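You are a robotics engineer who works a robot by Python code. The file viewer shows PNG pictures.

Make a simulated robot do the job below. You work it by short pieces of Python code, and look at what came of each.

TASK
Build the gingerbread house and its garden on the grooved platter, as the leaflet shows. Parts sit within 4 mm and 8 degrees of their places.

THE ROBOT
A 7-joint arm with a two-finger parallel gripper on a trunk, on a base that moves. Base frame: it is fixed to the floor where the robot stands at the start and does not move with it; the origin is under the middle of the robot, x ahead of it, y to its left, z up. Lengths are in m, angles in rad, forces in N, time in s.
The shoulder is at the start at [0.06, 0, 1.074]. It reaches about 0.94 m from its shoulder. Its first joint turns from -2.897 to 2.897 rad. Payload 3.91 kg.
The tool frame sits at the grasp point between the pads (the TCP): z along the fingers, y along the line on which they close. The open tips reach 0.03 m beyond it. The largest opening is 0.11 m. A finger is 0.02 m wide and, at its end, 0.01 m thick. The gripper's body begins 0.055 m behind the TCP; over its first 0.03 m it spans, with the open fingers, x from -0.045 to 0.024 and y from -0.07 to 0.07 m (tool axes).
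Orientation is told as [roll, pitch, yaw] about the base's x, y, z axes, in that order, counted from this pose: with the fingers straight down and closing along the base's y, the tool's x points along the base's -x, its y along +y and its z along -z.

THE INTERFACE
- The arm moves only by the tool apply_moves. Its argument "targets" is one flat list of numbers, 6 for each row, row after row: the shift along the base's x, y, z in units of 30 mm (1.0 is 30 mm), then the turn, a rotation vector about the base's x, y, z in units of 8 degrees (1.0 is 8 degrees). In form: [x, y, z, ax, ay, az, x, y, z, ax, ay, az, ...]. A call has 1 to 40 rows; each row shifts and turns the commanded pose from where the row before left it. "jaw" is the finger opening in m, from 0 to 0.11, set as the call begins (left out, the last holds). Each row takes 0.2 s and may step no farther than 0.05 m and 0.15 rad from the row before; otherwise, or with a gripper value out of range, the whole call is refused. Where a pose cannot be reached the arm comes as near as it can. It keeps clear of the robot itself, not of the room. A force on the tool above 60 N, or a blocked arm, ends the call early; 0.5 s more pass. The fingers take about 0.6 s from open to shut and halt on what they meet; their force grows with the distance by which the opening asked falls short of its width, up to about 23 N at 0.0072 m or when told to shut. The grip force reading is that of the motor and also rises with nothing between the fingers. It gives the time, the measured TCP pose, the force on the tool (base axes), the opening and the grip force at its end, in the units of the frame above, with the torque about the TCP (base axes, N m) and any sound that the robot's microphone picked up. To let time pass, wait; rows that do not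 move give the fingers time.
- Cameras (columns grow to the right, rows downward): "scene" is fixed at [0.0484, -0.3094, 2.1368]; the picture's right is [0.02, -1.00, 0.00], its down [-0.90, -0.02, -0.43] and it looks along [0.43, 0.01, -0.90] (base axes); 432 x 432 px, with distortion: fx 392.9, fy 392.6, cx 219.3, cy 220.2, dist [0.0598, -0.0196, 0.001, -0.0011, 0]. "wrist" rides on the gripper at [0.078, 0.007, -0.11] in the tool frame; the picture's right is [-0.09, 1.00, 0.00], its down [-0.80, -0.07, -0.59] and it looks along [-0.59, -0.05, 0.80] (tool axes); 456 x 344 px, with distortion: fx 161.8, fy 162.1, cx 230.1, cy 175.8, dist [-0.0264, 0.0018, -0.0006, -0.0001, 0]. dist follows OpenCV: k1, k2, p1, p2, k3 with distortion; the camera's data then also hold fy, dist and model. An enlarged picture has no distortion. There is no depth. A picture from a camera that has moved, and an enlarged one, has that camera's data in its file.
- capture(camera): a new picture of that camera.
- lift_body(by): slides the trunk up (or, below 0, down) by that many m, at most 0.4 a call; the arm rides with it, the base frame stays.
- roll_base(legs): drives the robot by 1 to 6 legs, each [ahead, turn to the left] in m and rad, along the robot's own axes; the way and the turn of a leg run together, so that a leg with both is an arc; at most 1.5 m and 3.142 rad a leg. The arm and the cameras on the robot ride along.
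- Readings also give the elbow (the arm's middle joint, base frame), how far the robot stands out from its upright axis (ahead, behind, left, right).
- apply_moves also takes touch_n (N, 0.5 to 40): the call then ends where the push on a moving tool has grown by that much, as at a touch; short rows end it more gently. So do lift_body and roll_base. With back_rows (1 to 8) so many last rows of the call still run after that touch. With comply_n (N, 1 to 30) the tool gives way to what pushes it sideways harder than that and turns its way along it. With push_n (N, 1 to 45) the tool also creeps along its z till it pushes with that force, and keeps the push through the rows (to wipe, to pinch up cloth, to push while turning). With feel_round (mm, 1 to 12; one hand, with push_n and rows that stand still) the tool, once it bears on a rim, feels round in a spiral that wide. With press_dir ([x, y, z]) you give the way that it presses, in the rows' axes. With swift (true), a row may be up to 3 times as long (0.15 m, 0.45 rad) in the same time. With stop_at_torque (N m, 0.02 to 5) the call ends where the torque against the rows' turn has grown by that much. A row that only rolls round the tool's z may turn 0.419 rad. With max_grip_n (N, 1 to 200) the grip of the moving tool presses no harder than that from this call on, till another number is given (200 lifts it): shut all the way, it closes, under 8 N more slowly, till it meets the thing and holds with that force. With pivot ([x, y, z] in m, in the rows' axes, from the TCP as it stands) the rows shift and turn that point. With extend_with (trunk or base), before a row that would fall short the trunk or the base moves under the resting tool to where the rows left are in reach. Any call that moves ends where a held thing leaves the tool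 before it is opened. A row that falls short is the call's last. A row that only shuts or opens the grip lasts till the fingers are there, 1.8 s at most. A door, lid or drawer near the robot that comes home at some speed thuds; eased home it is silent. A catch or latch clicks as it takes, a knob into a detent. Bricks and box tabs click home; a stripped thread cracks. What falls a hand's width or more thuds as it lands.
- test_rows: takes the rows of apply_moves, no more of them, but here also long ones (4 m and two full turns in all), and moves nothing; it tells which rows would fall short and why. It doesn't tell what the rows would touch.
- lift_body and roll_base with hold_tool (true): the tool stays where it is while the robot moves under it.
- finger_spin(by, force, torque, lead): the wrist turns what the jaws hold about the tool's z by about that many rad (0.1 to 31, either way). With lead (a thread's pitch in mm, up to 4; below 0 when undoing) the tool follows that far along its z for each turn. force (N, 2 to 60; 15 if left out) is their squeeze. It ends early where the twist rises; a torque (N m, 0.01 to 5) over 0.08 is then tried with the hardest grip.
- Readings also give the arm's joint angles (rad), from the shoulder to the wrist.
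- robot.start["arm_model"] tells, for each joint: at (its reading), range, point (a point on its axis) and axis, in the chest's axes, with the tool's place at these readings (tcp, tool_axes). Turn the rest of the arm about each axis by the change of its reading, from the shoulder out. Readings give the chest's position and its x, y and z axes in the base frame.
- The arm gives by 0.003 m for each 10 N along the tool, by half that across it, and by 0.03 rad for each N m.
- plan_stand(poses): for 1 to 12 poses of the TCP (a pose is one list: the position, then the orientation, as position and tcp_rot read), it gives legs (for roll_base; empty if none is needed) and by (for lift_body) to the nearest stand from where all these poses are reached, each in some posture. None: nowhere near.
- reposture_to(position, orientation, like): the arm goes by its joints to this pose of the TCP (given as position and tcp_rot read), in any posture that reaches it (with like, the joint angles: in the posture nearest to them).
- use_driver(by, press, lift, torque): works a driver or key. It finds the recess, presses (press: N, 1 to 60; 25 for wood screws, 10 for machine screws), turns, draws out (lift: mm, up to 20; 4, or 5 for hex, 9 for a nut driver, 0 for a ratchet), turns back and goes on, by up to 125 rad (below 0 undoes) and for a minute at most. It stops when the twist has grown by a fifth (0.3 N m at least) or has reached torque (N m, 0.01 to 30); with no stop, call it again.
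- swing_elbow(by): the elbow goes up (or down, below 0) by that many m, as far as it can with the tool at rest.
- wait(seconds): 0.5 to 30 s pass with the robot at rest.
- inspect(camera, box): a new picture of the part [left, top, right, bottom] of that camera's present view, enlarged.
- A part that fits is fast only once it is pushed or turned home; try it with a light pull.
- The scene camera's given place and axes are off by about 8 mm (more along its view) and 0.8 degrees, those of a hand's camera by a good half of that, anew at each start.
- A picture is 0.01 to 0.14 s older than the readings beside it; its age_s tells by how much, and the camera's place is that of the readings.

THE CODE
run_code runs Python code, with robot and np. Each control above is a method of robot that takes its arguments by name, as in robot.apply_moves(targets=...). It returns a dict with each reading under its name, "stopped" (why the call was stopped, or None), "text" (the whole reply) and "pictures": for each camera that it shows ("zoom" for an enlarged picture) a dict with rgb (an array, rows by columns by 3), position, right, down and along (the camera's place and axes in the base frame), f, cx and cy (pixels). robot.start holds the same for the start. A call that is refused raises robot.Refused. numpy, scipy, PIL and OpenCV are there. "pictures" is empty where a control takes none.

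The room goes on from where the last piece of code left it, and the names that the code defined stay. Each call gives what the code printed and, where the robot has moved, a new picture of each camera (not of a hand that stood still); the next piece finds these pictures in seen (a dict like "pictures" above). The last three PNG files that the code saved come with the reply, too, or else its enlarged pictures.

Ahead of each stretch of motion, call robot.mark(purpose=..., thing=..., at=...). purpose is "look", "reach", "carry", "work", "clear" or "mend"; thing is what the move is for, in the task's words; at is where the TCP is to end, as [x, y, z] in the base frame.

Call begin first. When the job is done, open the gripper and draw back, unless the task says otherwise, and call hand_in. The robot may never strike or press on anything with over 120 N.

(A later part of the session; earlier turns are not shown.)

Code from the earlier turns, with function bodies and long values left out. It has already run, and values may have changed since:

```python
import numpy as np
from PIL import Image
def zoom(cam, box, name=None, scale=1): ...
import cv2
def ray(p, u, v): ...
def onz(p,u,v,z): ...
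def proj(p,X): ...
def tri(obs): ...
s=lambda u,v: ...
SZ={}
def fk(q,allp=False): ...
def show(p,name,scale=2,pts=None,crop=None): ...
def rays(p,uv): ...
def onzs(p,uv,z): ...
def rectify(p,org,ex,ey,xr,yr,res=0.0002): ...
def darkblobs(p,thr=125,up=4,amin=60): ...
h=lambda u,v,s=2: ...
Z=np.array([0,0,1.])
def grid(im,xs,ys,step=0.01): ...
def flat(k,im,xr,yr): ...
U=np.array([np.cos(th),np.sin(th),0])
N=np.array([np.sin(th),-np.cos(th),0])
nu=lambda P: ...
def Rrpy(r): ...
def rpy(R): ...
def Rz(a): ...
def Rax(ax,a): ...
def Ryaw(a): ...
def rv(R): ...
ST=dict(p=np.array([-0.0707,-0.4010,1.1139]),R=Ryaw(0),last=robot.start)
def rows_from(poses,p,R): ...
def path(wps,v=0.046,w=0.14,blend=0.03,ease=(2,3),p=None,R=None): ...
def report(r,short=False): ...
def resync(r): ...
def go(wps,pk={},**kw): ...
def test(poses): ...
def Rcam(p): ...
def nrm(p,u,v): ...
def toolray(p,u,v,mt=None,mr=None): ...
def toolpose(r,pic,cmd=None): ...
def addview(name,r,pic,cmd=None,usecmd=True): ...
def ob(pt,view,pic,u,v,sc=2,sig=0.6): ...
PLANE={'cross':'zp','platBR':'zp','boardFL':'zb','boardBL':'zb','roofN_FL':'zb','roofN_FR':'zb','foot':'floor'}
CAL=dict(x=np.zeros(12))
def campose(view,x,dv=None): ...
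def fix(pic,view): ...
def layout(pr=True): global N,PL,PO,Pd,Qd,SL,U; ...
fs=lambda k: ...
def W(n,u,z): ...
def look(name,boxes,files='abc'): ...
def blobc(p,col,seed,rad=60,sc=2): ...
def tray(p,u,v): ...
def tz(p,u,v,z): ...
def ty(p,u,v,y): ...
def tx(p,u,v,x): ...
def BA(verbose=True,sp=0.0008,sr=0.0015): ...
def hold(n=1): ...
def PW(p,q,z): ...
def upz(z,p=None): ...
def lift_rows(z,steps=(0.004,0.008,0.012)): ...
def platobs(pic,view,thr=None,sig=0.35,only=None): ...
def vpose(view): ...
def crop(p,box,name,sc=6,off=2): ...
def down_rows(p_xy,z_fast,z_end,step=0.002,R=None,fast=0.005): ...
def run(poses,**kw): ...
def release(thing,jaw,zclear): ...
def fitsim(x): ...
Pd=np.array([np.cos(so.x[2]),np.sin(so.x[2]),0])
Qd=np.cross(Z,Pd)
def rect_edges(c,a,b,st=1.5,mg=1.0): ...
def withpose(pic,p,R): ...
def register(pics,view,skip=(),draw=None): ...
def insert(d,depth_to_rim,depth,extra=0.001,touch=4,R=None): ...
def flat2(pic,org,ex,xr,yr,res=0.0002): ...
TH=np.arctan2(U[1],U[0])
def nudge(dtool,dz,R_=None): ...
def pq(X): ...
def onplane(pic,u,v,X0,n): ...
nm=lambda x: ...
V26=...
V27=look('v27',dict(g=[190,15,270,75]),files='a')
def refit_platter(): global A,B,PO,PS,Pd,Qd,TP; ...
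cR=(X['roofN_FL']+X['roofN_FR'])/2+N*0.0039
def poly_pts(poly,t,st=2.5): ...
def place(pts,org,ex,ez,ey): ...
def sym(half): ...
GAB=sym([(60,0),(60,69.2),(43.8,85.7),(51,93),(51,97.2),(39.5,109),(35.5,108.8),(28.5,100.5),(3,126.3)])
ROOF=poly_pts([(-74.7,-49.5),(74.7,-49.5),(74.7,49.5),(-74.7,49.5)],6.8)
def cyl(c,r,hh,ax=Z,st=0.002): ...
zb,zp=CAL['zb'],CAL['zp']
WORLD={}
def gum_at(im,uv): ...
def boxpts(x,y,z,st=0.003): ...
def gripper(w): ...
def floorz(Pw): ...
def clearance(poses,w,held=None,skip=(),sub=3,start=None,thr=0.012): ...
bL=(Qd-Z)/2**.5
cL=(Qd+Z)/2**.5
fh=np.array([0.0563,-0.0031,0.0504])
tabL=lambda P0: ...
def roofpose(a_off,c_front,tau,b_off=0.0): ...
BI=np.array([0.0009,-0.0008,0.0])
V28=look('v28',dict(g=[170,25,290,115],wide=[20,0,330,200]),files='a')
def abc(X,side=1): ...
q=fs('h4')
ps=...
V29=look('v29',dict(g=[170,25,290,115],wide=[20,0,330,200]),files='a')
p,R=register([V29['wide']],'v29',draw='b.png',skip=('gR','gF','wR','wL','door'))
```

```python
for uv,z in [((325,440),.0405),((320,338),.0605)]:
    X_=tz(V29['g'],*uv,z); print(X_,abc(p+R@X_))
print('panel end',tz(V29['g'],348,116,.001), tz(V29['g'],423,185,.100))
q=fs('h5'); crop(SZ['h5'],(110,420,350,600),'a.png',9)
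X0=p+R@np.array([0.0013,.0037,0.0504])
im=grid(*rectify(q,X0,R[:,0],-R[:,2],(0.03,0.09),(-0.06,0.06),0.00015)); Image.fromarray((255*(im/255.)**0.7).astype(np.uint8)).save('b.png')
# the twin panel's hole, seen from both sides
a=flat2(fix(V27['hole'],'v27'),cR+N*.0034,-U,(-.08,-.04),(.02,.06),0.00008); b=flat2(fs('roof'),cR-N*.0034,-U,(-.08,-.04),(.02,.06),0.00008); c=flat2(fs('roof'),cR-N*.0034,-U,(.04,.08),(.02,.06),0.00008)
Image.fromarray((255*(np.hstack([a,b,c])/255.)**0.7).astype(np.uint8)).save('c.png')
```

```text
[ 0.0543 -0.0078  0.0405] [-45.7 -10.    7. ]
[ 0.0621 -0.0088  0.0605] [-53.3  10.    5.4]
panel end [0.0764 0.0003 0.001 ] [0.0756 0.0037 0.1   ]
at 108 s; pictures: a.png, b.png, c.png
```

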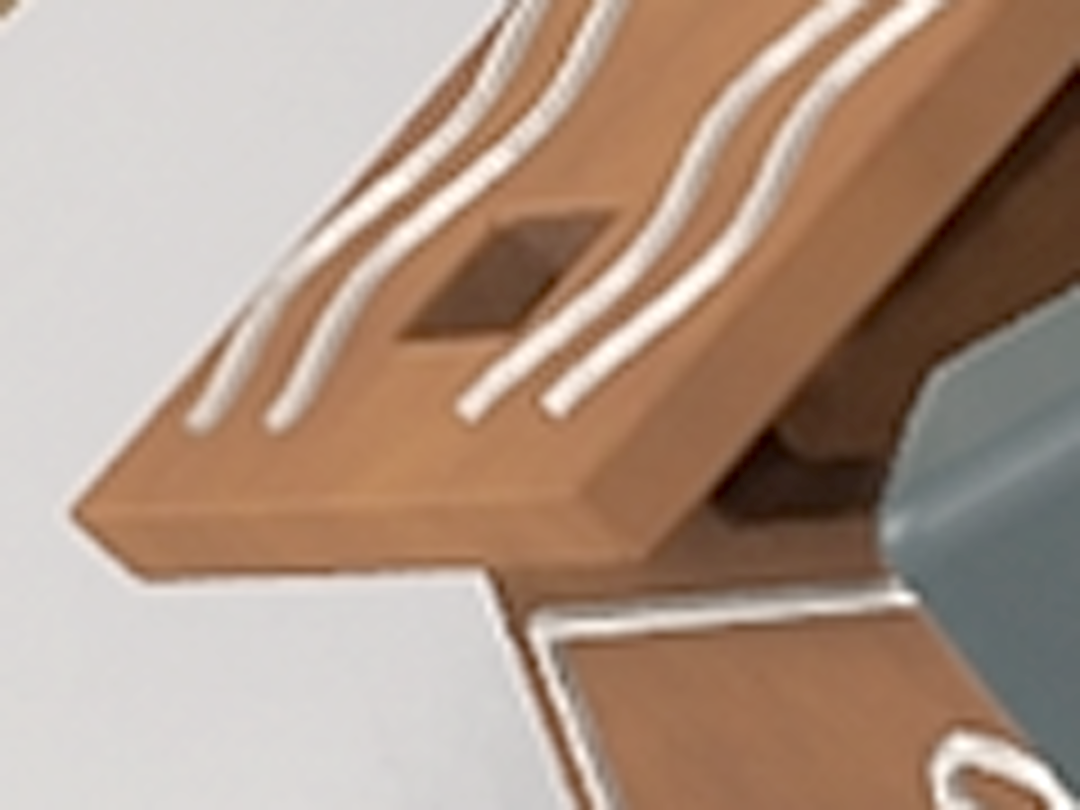

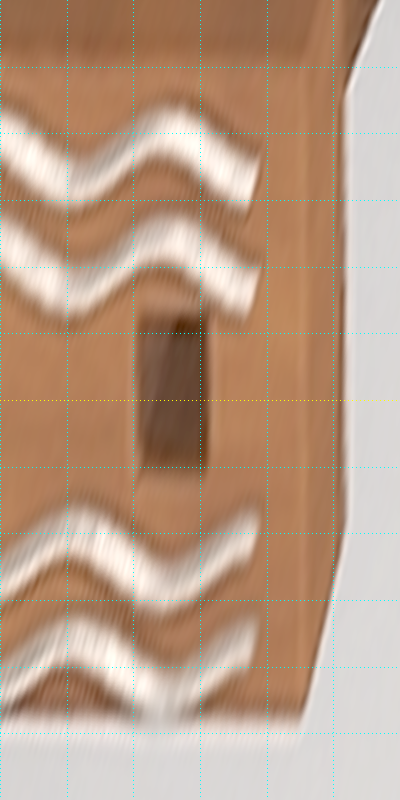

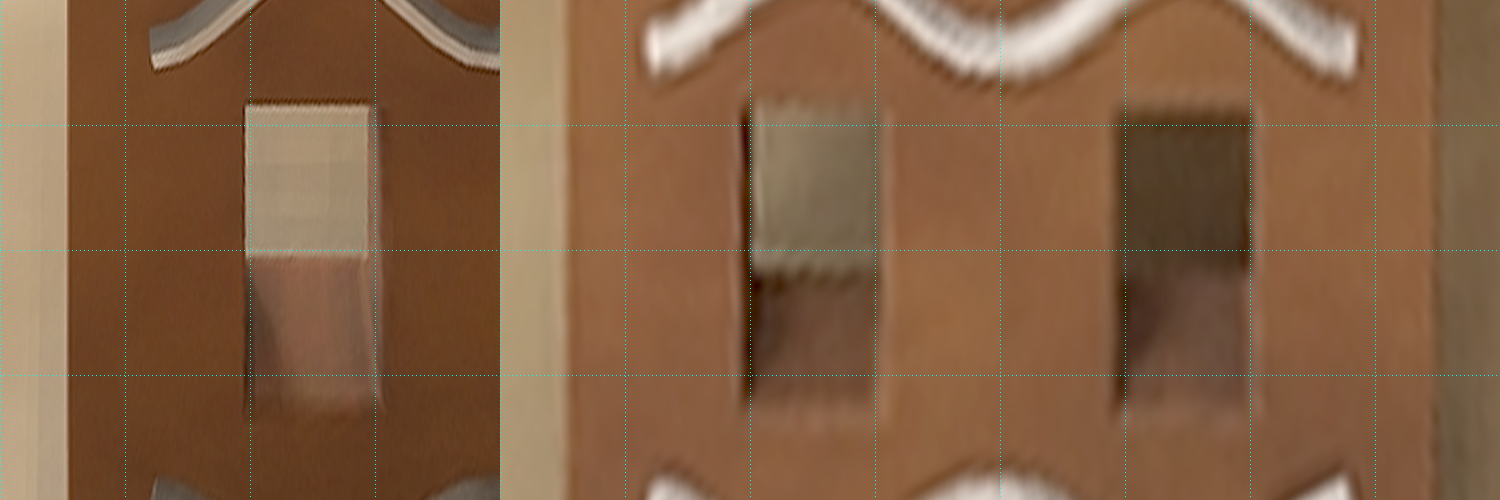

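```python
cs=[(72,512),(143,580),(578,490),(642,558)]
for x_,y_ in cs:
    o,d=ray(q,55+(x_+.5)/9-.5,210+(y_+.5)/9-.5); X0=p+R@np.array([0.0757,0,0.05]); X_=o+d*((X0-o)@R[:,0])/(d@R[:,0]); print(np.round(R.T@(X_-p)*1000,1),pq(X_),abc(X_))
for nm_,(x_,y_),hh in [('icing corner',(540,625),.0655)]:
    o,d=ray(q,55+(x_+.5)/9-.5,210+(y_+.5)/9-.5); print(nm_,pq(o+d*(zp+hh-o[2])/d[2]))
qq=withpose(V29['wide'],p,R)
print('window',pq(tri([ray(qq,*h(409,232)),ray(q,*h(353,620))])[0]),'icing apex',pq(tri([ray(withpose(V29['g'],p,R),*h(108,403)),ray(fs('h3'),*h(319,685,3))])[0]))
print('icing corner',pq(tri([ray(withpose(V29['g'],p,R),*h(243,312)),ray(fs('h3'),*h(148,699,3))])[0]))
```

```text
[ 75.7   2.9 100.8] [-67.72  82.81  68.65] [-67.7  50.3  15.7]
[ 75.7  -3.7 101.7] [-67.19  78.85  63.35] [-67.2  51.3   9.2]
[75.7  2.9  2.5] [-67.92  13.64 138.47] [-67.9 -48.   16.2]
[75.7 -3.3  4.4] [-67.42  10.6  132.81] [-67.4 -46.1  10. ]
icing corner [-54.76  54.23  65.5 ]
window [-54.19  -0.72  84.71] icing apex [-52.72  -2.69 124.24]
icing corner [-55.12  52.58  68.41]
at 108 s; pictures: none, as the robot has not moved
```

```python
print('cmd now',abc(ST['p']+BI+ST['R']@fh))
bo=-0.0018
robot.mark(purpose='mend',thing='roof panel',at=list(roofpose(-0.0004,0.008,0.085,bo)[0]))
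ps=[roofpose(0.005,0.0132,0.085,bo*0.8)]+[roofpose(0.0048,c,0.085,bo) for c in [0.012,0.0105,0.009,0.0078]]+[roofpose(a,0.0078,0.085,bo) for a in [0.003,0.0012,-0.0002,-0.0008]]
r=run(ps,touch_n=2.5)
V30=look('v30',dict(g=[170,25,290,115],wide=[20,0,330,200]),files='a')
p,R=register([V30['wide']],'v30',draw='b.png',skip=('gR','gF','wR','wL','door'))
print('front hole',abc(p+R@fh),'rear hole',abc(p+R@(fh-[.11,0,0])))
SZ['h6']=zoom('scene',[92,136,164,208],'c.png',2)
```

```text
cmd now [-49.1  -0.   12.7]
t 110.0 stop: None | pos [0.7887 0.0301 1.0163] err mm [ 1.3 -1.8  0.4] rot err mrad [-3.  3. -4.] F [0.7, -0.1, -0.3] T [-0.04, 0.01, 0.0] w 0.0065 22.6
    joint angles: [-0.335, 0.803, 0.405, 1.696, 1.302, 0.187, -0.443] | joints allow a turn about the tool's z of: [3.491, -4.887] | chest position: [0.1421, -0.2629, 1.1589]
read [ 1.3 -1.8  0.4] [-3.3  3.3 -3.9]
fk [ 0.7 -0.9 -0.7] [-1.7  2.8 -3.7]
cam [ 0.7 -1.1  0.1] [-4.   1.  -3.9]
cmd [0. 0. 0.] [0. 0. 0.]
reg n 77 med res mm 0.051 dx [ 0.59 -0.68 -0.36 -0.23 -0.19 -1.84 -0.12] | actual-cmd [ 1.48 -1.95 -0.42] [-3.3  2.2 -5.7]
front hole [-54.5  -1.7   7.1] rear hole [55.1 -2.1 16. ]
at 110 s; pictures: scene, wrist, a.png, b.png, c.png
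```

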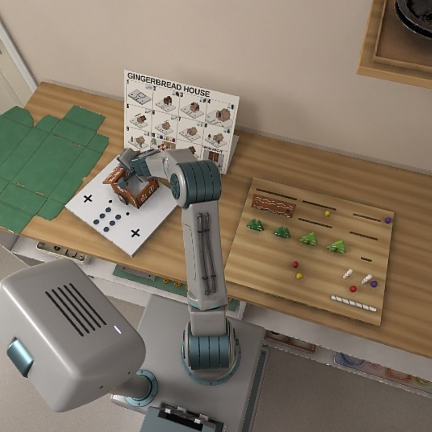

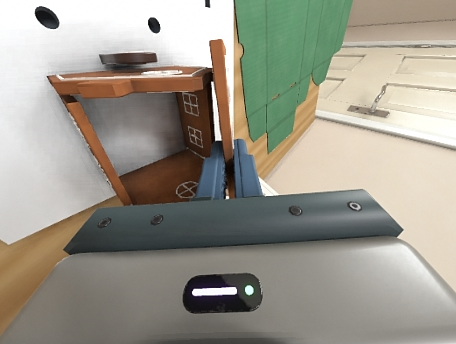

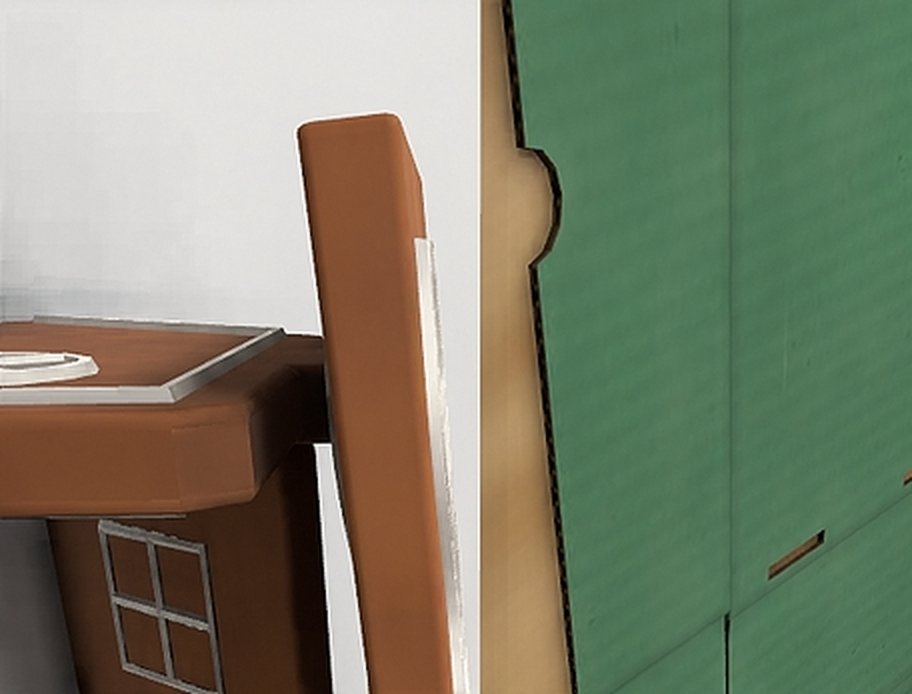

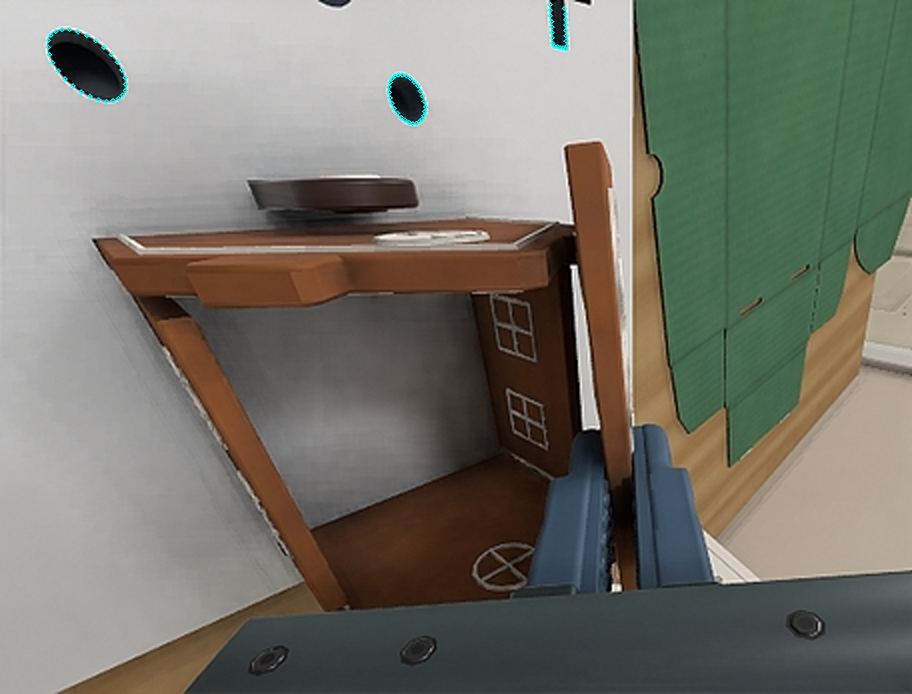

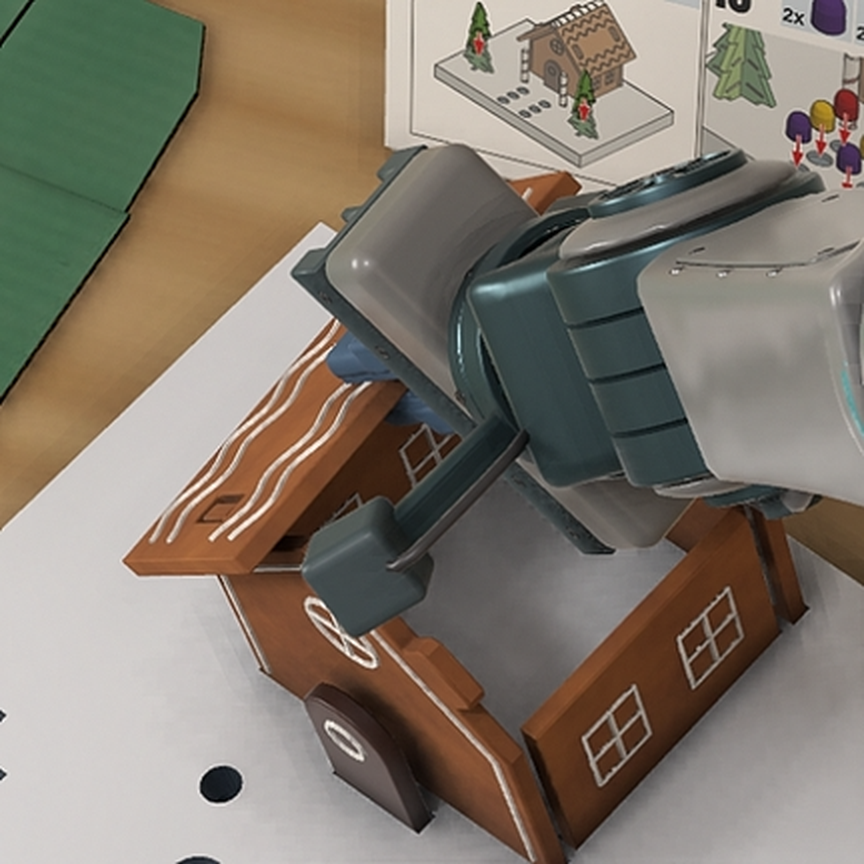

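```python
robot.mark(purpose='carry',thing='roof panel',at=list(roofpose(-0.0008,0,0,bo)[0]))
ps=[roofpose(-0.0009,c,t,-0.0015) for c,t in [(0.0075,0.07),(0.007,0.055),(0.0065,0.04),(0.006,0.022),(0.005,0.005),(0.0035,0.002),(0.002,0.002),(0.0008,0.002),(-0.0002,0.002)]]
r=run(ps,touch_n=2.5)
V31=look('v31',dict(g=[170,25,290,115],wide=[20,0,330,200]),files='a')
p,R=register([V31['wide']],'v31',skip=('gR','gF','wR','wL','door'))
print('front hole',abc(p+R@fh),'rear hole',abc(p+R@(fh-[.11,0,0])))
SZ['h7']=zoom('scene',[92,136,164,208],'c.png',2)
```

```text
t 112.7 stop: stopped in row 9: the force on the tool changed by as much as was asked; the commanded pose now lies on the row's line, as far along as the tool got | pos [0.7839 0.0239 1.0066] err mm [ 1.1 -0.8 -0.4] rot err mrad [-1.  3. -6.] F [0.3, -0.1, -0.1] T [0.06, -0.02, 0.09] w 0.0065 22.9
read [ 1.1 -0.8 -0.4] [-1.2  2.5 -5.8]
fk [ 1.3 -0.6 -1.2] [ 0.2  3.1 -5.3]
cam [ 1.8 -0.4 -0.4] [-2.2  1.9 -6. ]
cmd [0. 0. 0.] [0. 0. 0.]
reg n 89 med res mm 0.05 dx [ 1.23 -1.12  0.43 -0.12 -0.06 -1.57 -0.12] | actual-cmd [ 2.66 -1.71 -0.21] [-1.2  2.4 -7.3]
front hole [-53.7  -0.9   0.3] rear hole [56.3 -1.4 -0.1]
at 113 s; pictures: scene, wrist, a.png, c.png
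```

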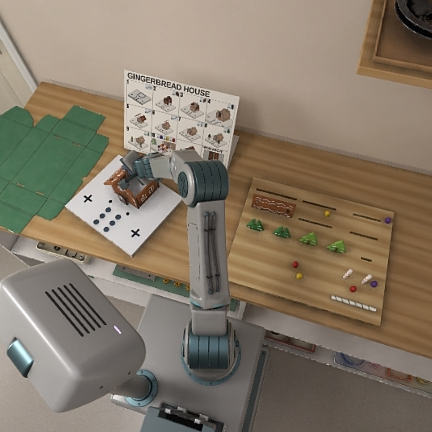

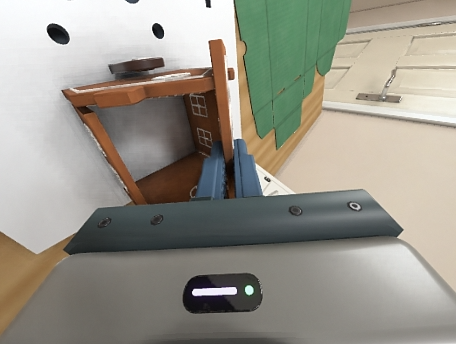

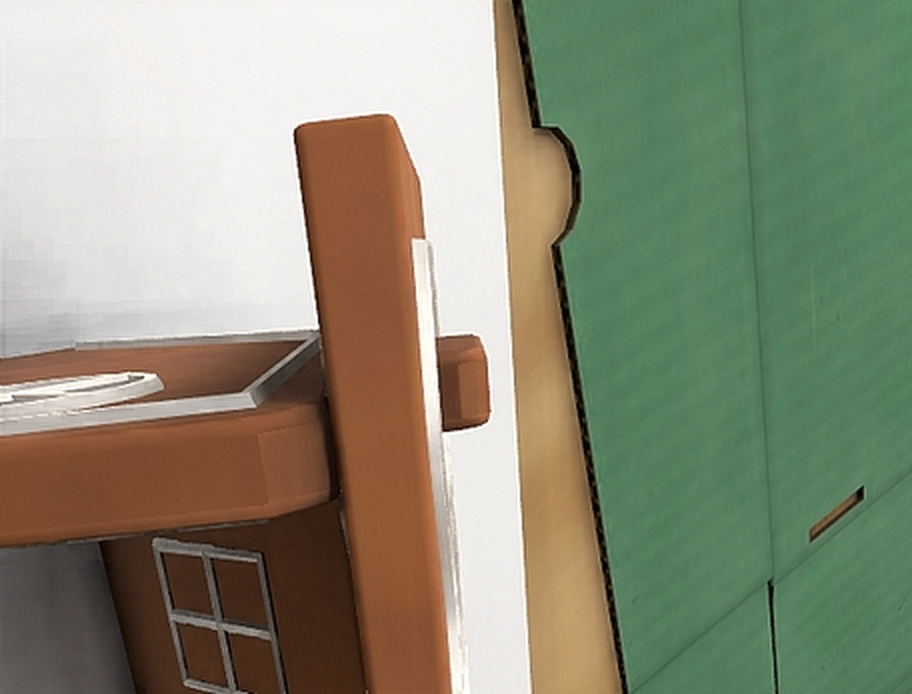

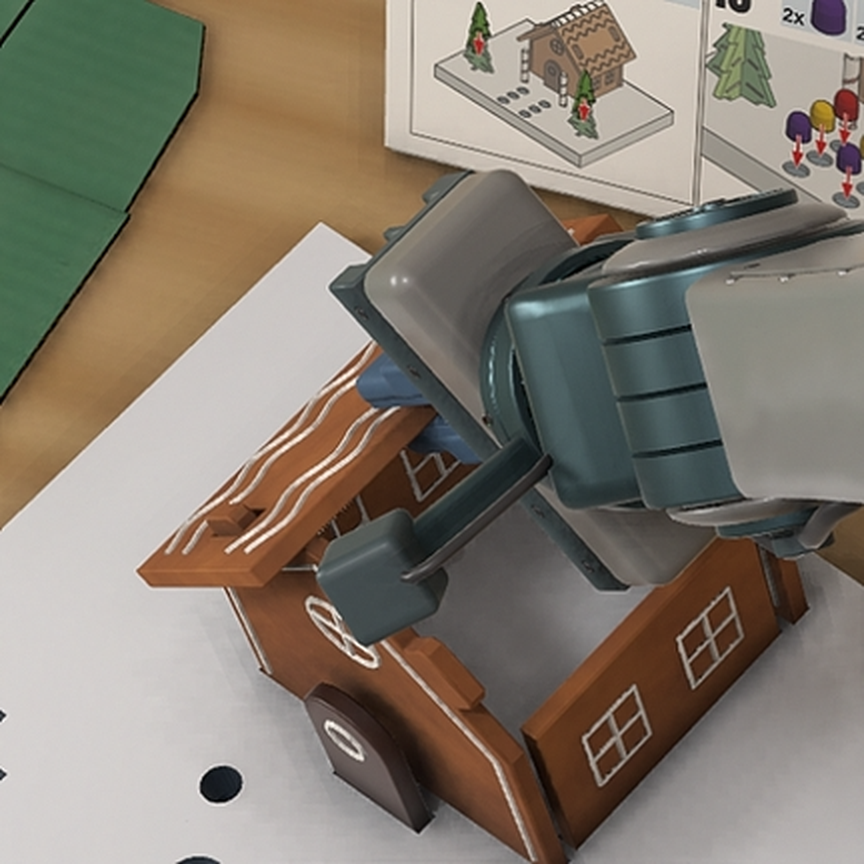

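```python
WORLD['gF']=place(poly_pts(GAB,6.8),PW(-.055,0,zp),Qd,Z,Pd)
WORLD['roofL']=place(ROOF,tabL(0.001)+cL*0.0034+bL*0.001,Pd,bL,cL)
PH=np.radians(35)
def endR(a,b): return np.stack([-np.sin(PH)*a+np.cos(PH)*b,np.cross(a,b),np.cos(PH)*a+np.sin(PH)*b],1)
RE=endR(-U,-Z)
corner=upz(zb+0.0885,cR)+U*0.0747; print(nu(corner))
tip=corner-U*0.0078-Z*0.046; g=tip-0.03*RE[:,2]-np.array([0.0014,-0.0012,0])
p0,R0_=ST['p'],ST['R']
ps=path([(p0-R0_[:,2]*0.055,R0_),(W(0.77,0.04,1.075),Ryaw(TH-np.pi+0.4)),(g-RE[:,2]*0.055+Z*0.02,RE),(g-RE[:,2]*0.02,RE),(g,RE)],ease=(2,4),blend=0.012,v=0.04)
t=test(ps); _=clearance(ps,0.026)
# the later placing, for reach and room
bR=(-Qd-Z)/2**.5; cRt=(-Qd+Z)/2**.5; RE2=endR(Pd,bR)
fh2=RE.T@(corner-U*0.0197-Z*0.0491+N*0.0034-(tip-0.03*RE[:,2])); print(fh2)
tabR=lambda P0:PW(P0,-0.0361,zp+0.0931)
fin=tabR(-0.055)-RE2@fh2
ps2=ps+path([(g+Z*0.08,RE),(fin+cRt*0.05,RE2),(fin,RE2)],p=g,R=RE,v=0.2,w=0.5)
print(robot.test_rows(targets=rows_from(ps2[-40:],ST['p'],ST['R']))['text'])
_=clearance([(fin,RE2)],0.018,start=(fin+cRt*0.02,RE2),skip=('roofN',))
```

```text
[ 0.8097 -0.1977  0.9539]
every row is in reach
rows 22 | clearance mm (row): fing-roofN 7.9 (21), fing-roofL 9.6 (1)
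[-0.0043  0.0034  0.0415]
every row is in reach
rows 1 | clearance mm (row): fing-gF 2.8 (0)
at 113 s; pictures: scene, wrist
```

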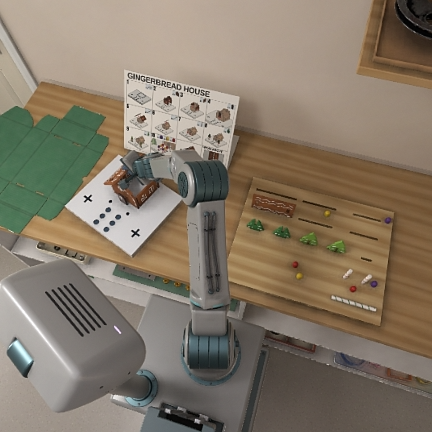

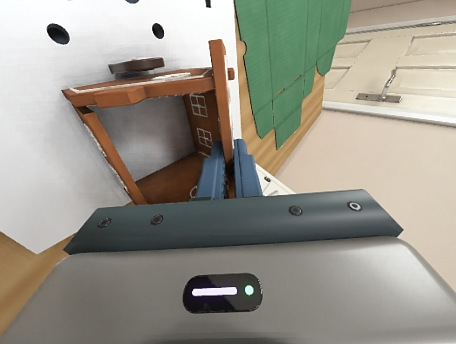

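```python
release('roof panel',0.026,1.05)
robot.mark(purpose='reach',thing='roof panel',at=list(g))
r=run(ps)
V32=look('v32',dict(g=[170,95,290,195],wide=[20,0,400,210]))
SZ['h8']=zoom('scene',[92,136,164,208],'c.png',2)
```

```text
t 113.5 stop: None | pos [0.7838 0.0239 1.0068] err mm [ 1.  -0.8 -0.2] rot err mrad [-0.  1. -7.] F [0.0, -0.3, 1.0] T [0.0, 0.0, 0.0] w 0.0257 0.0
    mean force: [0.36, 0.4, 0.06] | joint angles: [-0.274, 0.824, 0.471, 1.723, 1.382, 0.148, -0.483] | joints allow a turn about the tool's z of: [3.491, -5.061] | chest position: [0.142, -0.2629, 1.1589]
t 118.3 stop: None | pos [ 0.7353 -0.3834  0.9248] err mm [ 1.8  0.5 -0.3] rot err mrad [-3. -5. -7.] F [-0.3, 0.3, -0.6] T [0.01, -0.02, -0.01] w 0.0257 0.0
    joint angles: [-0.944, 1.382, -1.0, 1.468, 0.134, 0.981, 1.859] | joints allow a turn about the tool's z of: [1.745, -5.585] | chest position: [0.1421, -0.2629, 1.1588]
read [ 1.8  0.5 -0.3] [-2.6 -5.2 -7.2]
fk [ 0.5 -0.7 -1.5] [-1.9 -4.2 -8.2]
cam [ 2.7  1.7 -0.8] [-3.5 -3.8 -7.1]
cmd [0. 0. 0.] [0. 0. 0.]
at 118 s; pictures: scene, wrist, a.png, b.png, c.png
```

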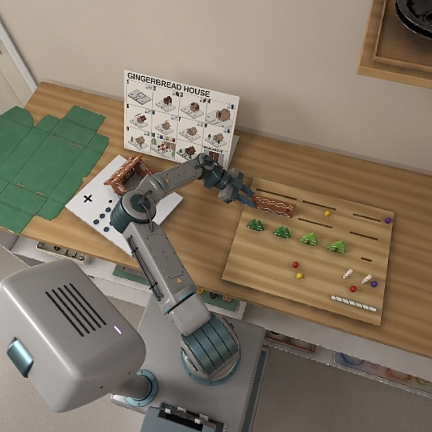

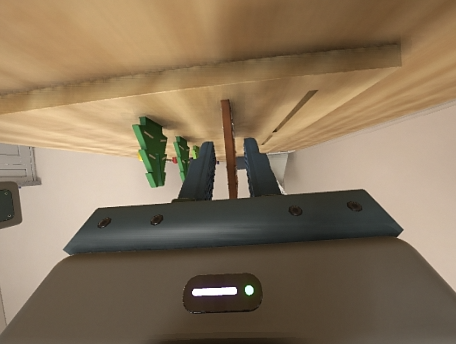

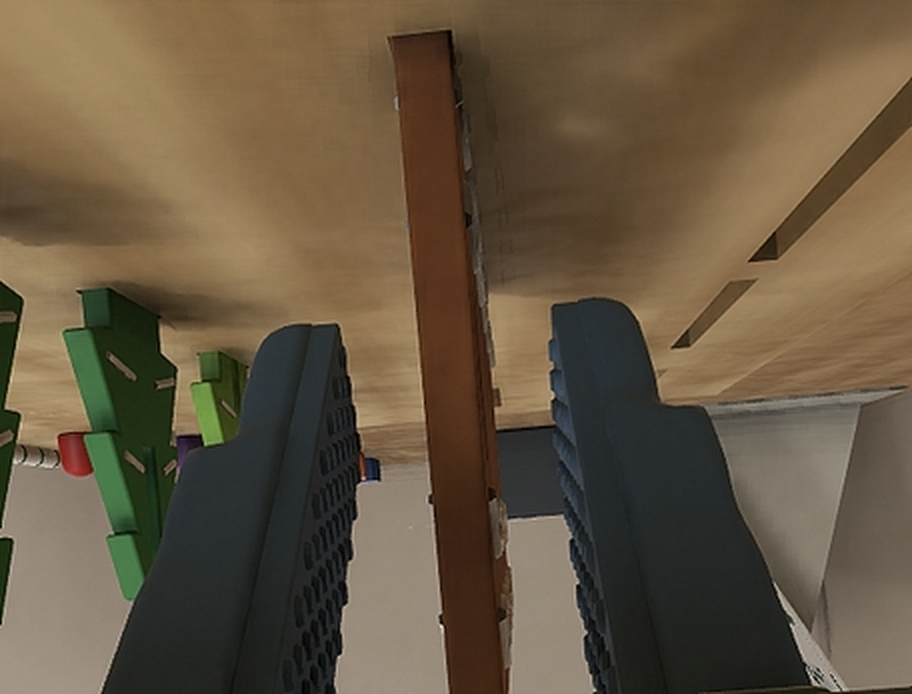

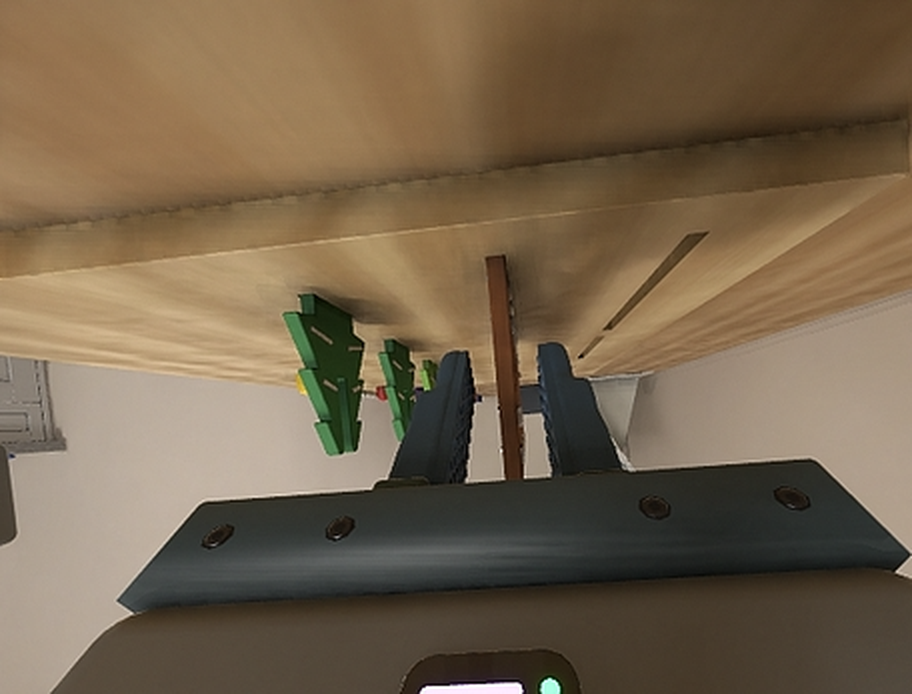

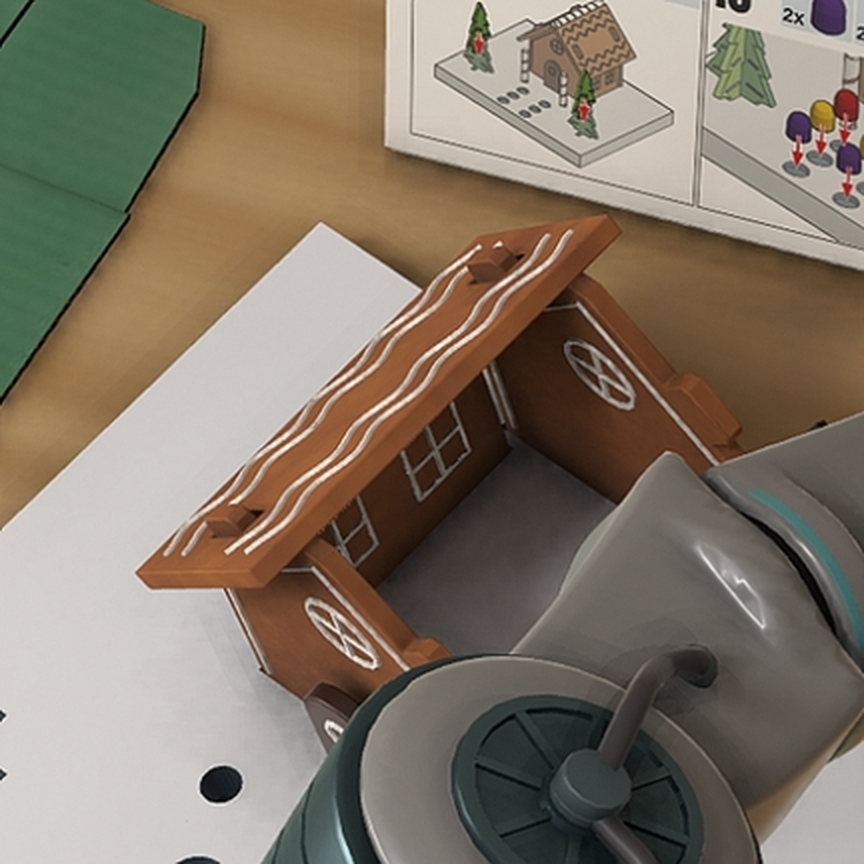

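```python
print(ST['last']['elbow'],nu(np.array(ST['last']['elbow'])))
V32['slotF']=zoom('wrist',[260,70,340,130],'a.png',2); V32['cor']=zoom('wrist',[350,25,430,85],'b.png',2)
SZ['r2']=zoom('scene',[226,166,298,238],'c.png',2)
```

```text
[0.5109, -0.0658, 1.2107] [0.5105 0.0692 1.2107]
at 118 s; pictures: a.png, b.png, c.png
```

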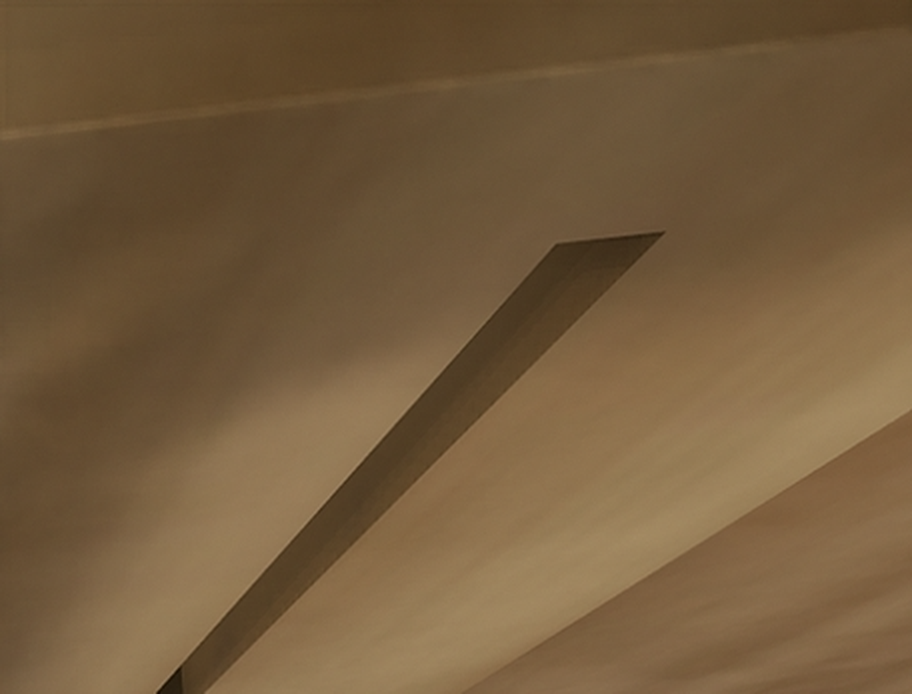

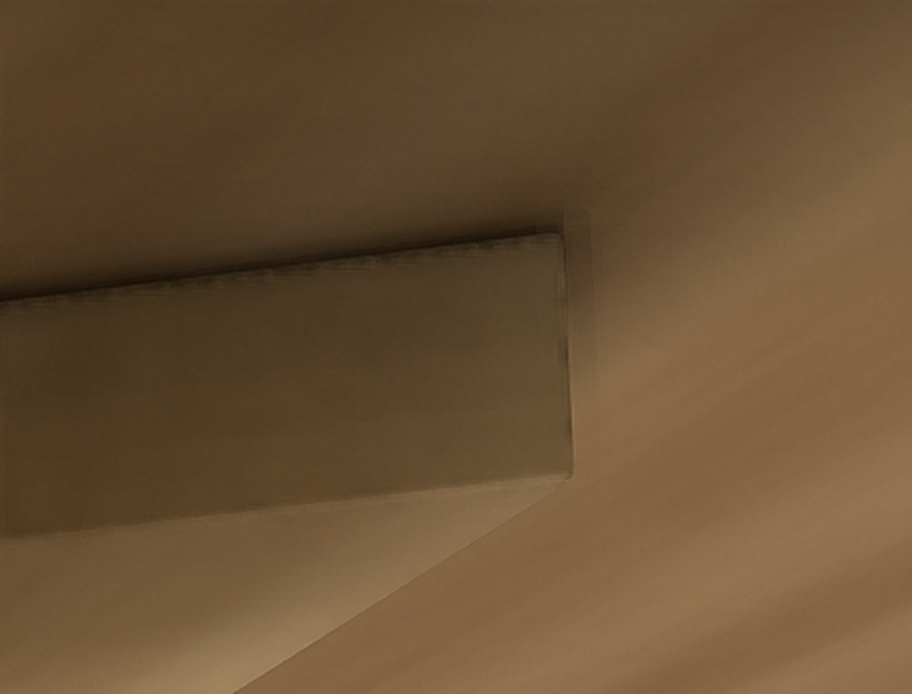

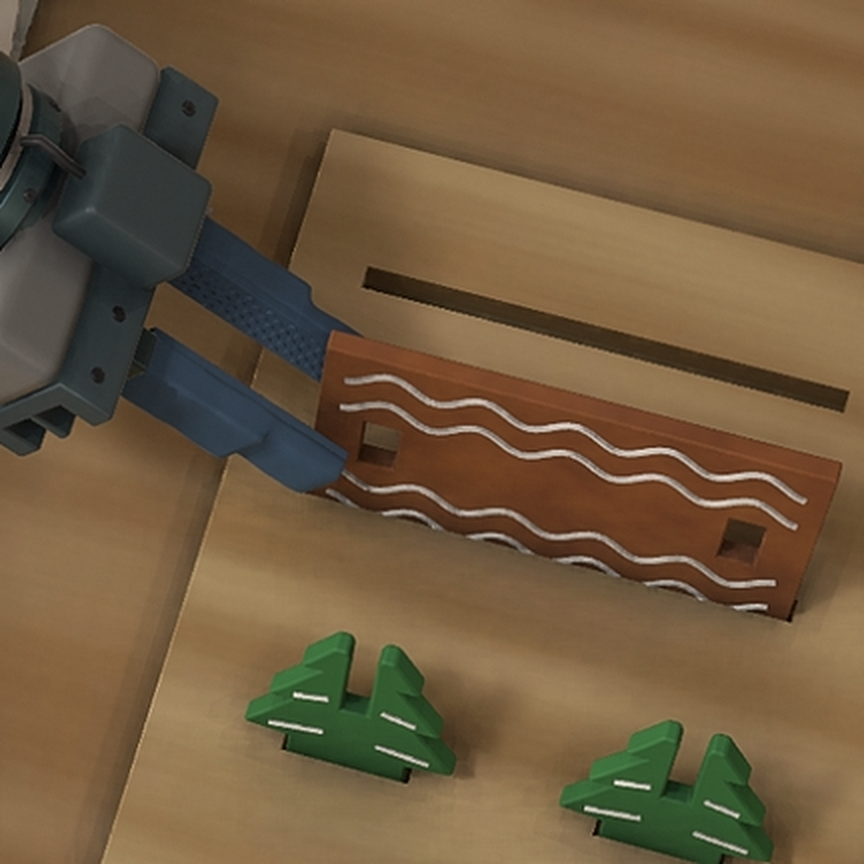

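```python
ob('roofN_FL','v32',V32['g'],388,37); ob('roofN_BL','v32',V32['g'],452,30)
for k,sv,wv in [('roofF_FL',(362,287),('slotF',555,243)),('roofF_BL',(368,266),('slotF',666,231)),('roofF_FR',(843,411),('g',748,262)),('roofF_BR',(849,391),('g',776,260))]:
    ob(k,'s',SZ['r2'],*sv); ob(k,'v32',V32[wv[0]],*wv[1:]); PLANE[k]='zb'
ob('roofF_BL','v27',V27['g'],404,350); ob('roofF_BL','v26',V26['g'],387,365)
ob('boardBL','v32',V32['cor'],573,477,sig=1); ob('gabF_FL','v32',V32['g'],731,281); ob('gabF_FR','v32',V32['g'],671,349); ob('gabF_BR','v32',V32['g'],688,347)
platobs(V30['wide'],'v30',120); platobs(V31['wide'],'v31',120)
BA(False); layout(False); refit_platter(); zb,zp=CAL['zb'],CAL['zp']; X=CAL['X']
p32,R32=vpose('v32'); print(p32-ST['p'],rv(R32@ST['R'].T))
cR=(X['roofN_FL']+X['roofN_FR'])/2+N*0.0039; print(nu(cR),np.linalg.norm(X['roofN_FL']-X['roofN_FR']))
corner=upz(zb+0.0885,cR)+U*0.0747
for sx in (-1,1):
    T_=p32+R32@np.array([sx*.0097,0,.0305]); print('tip corner a,b,n',np.round([(corner-T_)@U*1000,(corner-T_)[2]*1000,(T_-corner)@N*1000],1))
show(SZ['r2'],'a.png',3,proj(fs('r2'),np.array([p32+R32@np.array([sx*.0097,sy*.0138,z]) for sx in (-1,1) for sy in (-1,1) for z in (.0305,0.005)]+[corner-N*.0034,corner-N*.0034-U*.1494])))
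```

```text
v30 pL [-96.   42.3] 126; v30 pR [-95.9 -41.9] 128; 
v31 pL [-96.7  41.8] 124; v31 pR [-96.6 -42. ] 126; 
cost 32.5 n 177 scene [-0.6 -3.4  6.5 10.6 -5.9 -7.8] wrist [-0.9  1.4 11.9 -8.9  5.4  7.3] sd [0.2 0.4 0.5 1.  0.9 0.8] zp zb [0.8748 0.8652] [0.0007 0.0006] fing [-0.37  0.48  0.83]
finger res [-0.8  0.5 -0.1 -0.8 -0.3  0.   0.   0.6  0.3 -0.7 -0.3  0.1]
v0 [-0.1  0.1 -0.   0.2  0.2  0.1]
v1 [-0.2 -0.2 -0.4  0.1  0.3 -0.2]
v10 [-0.2  0.   0.1  0.2  0.1  0.2]
v12 [ 0.1  0.1  0.6  0.   0.2 -0.5]
v18 [-0.6 -0.1 -0.  -0.   0.2 -0.1]
v2 [ 0.4  0.2  0.5 -0.1 -0.6  1.2]
v22 [ 0.   0.8 -0.1 -0.1 -0.4  0.4]
v24 [-0.2  0.4  0.2  0.1  0.  -0.1]
v25 [ 0.5  1.   0.2  0.2 -0.1  0. ]
v26 [ 0.1 -0.5 -0.  -0.2 -0.  -0.1]
v27 [ 0.2 -0.2  0.2 -0.  -0.   0.8]
v3 [ 0.3 -0.2 -0.4 -0.1 -0.5 -0. ]
v30 [ 0.2 -0.3 -0.3 -0.2 -0.2 -0.1]
v31 [ 0.8 -0.6  0.2 -0.2 -0.4 -0.1]
v32 [-0.  -0.7  0.1  0.1 -0.8 -0.5]
v4 [-0.1 -0.1 -0.  -0.   0.  -0. ]
v5 [-0.8  0.2  0.1  0.1  0.4  0.3]
v6 [-0.6  0.3 -0.5 -0.1 -0.2 -0.6]
v8 [-0.  -0.1 -0.2 -0.1 -0.   0.1]
platter [ 0.7822  0.023  -0.6084  1.0002] 0.00012704287808162906
[ 0.0017 -0.0002 -0.0008] [-0.0025 -0.0052 -0.008 ]
[ 0.8096 -0.2724  0.8652] 0.15222319099377515
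tip corner a,b,n [13.  38.9 -0.1]
tip corner a,b,n [ 1.9 54.8  0. ]
at 118 s; pictures: a.png
```

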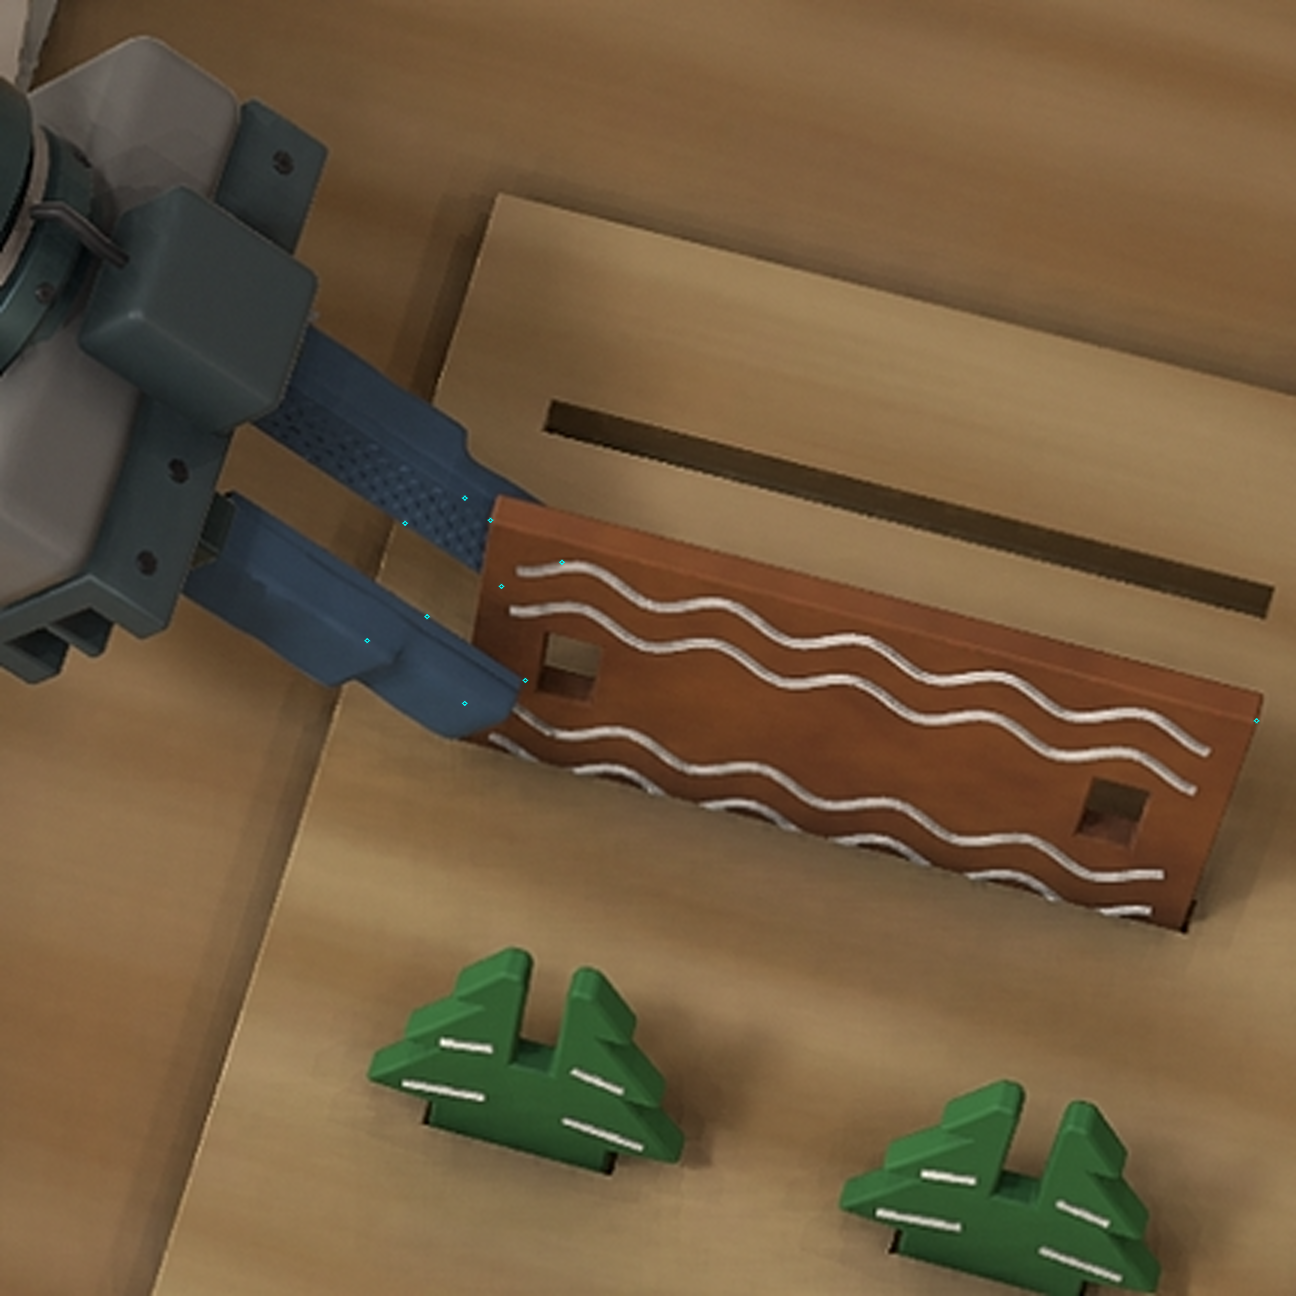

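```python
r=run(hold(1),jaw=0.0)
V33=look('v33',dict(g=[170,95,290,195]),files='a')
SZ['r3']=zoom('scene',[226,166,298,238])
fin=tabR(-0.055)-RE2@fh2
robot.mark(purpose='carry',thing='roof panel',at=list(fin))
r=run([(ST['p']+Z*0.003,RE),(ST['p']+Z*0.007,RE)])
V34=look('v34',dict(g=[170,95,290,195]),files='b')
SZ['r4']=zoom('scene',[226,166,298,238],'c.png',2)
def track(pa,pb,uv,rad=14,sr=22):
    A_=cv2.cvtColor(pa['rgb'],cv2.COLOR_RGB2GRAY).astype(np.float32); B_=cv2.cvtColor(pb['rgb'],cv2.COLOR_RGB2GRAY).astype(np.float32)
    u,v=[int(round(c)) for c in h(*uv)]; T_=A_[v-rad:v+rad+1,u-rad:u+rad+1]; x0,y0=max(0,u-rad-sr),max(0,v-rad-sr); S_=B_[y0:v+rad+sr+1,x0:u+rad+sr+1]
    M=cv2.matchTemplate(S_,T_,cv2.TM_CCOEFF_NORMED); _,mx,_,(i,j)=cv2.minMaxLoc(M)
    f_=lambda a,b,c:0.5*(a-c)/(a-2*b+c)
    return np.array([u,v]),np.array([x0+i+rad+f_(*M[j,i-1:i+2]),y0+j+rad+f_(*M[j-1:j+2,i])]),mx
for uv in [(385,395),(775,500)]:
    a,b,m=track(SZ['r3'],SZ['r4'],uv); q=fs('r3'); f_=lambda c:nu(onplane(q,c[0]*2+.5,c[1]*2+.5,cR-N*.004,N))
    print(np.round((f_(b)-f_(a))*1000,2),round(m,2))
```

```text
t 118.9 stop: None | pos [ 0.7354 -0.3834  0.9245] err mm [ 1.9  0.5 -0.6] rot err mrad [-3. -5. -7.] F [-0.9, -0.7, 0.1] T [0.01, 0.01, 0.01] w 0.0067 22.7
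    mean force: [0.27, 0.28, 0.03] | joint angles: [-0.944, 1.382, -1.0, 1.468, 0.134, 0.979, 1.859] | joints allow a turn about the tool's z of: [1.745, -5.585] | chest position: [0.1421, -0.2629, 1.1588]
read [ 1.9  0.5 -0.6] [-2.6 -5.2 -7.2]
fk [ 0.9 -0.7 -1.6] [-1.6 -5.5 -6.6]
cam [ 2.9  1.8 -1.1] [-3.5 -3.8 -6.7]
cmd [0. 0. 0.] [0. 0. 0.]
t 119.8 stop: None | pos [ 0.7345 -0.3836  0.9314] err mm [ 1.   0.3 -0.7] rot err mrad [-2. -7. -6.] F [-0.9, -0.1, -0.3] T [0.05, -0.06, -0.04] w 0.0067 23.4
    joint angles: [-0.948, 1.368, -1.005, 1.478, 0.131, 0.979, 1.852] | joints allow a turn about the tool's z of: [1.745, -5.585] | chest position: [0.1421, -0.2629, 1.1588]
read [ 1.   0.3 -0.7] [-2.1 -7.2 -5.8]
fk [ 0.3 -0.7 -1.8] [ 0.8 -7.  -6.3]
cam [ 1.6  1.  -1.3] [ 1.3 -6.5 -7.2]
cmd [0. 0. 0.] [0. 0. 0.]
[ 0.  -0.5  6.2] 0.97
[ 0.  -0.2  6.2] 0.96
at 120 s; pictures: scene, wrist, a.png, b.png, c.png
```

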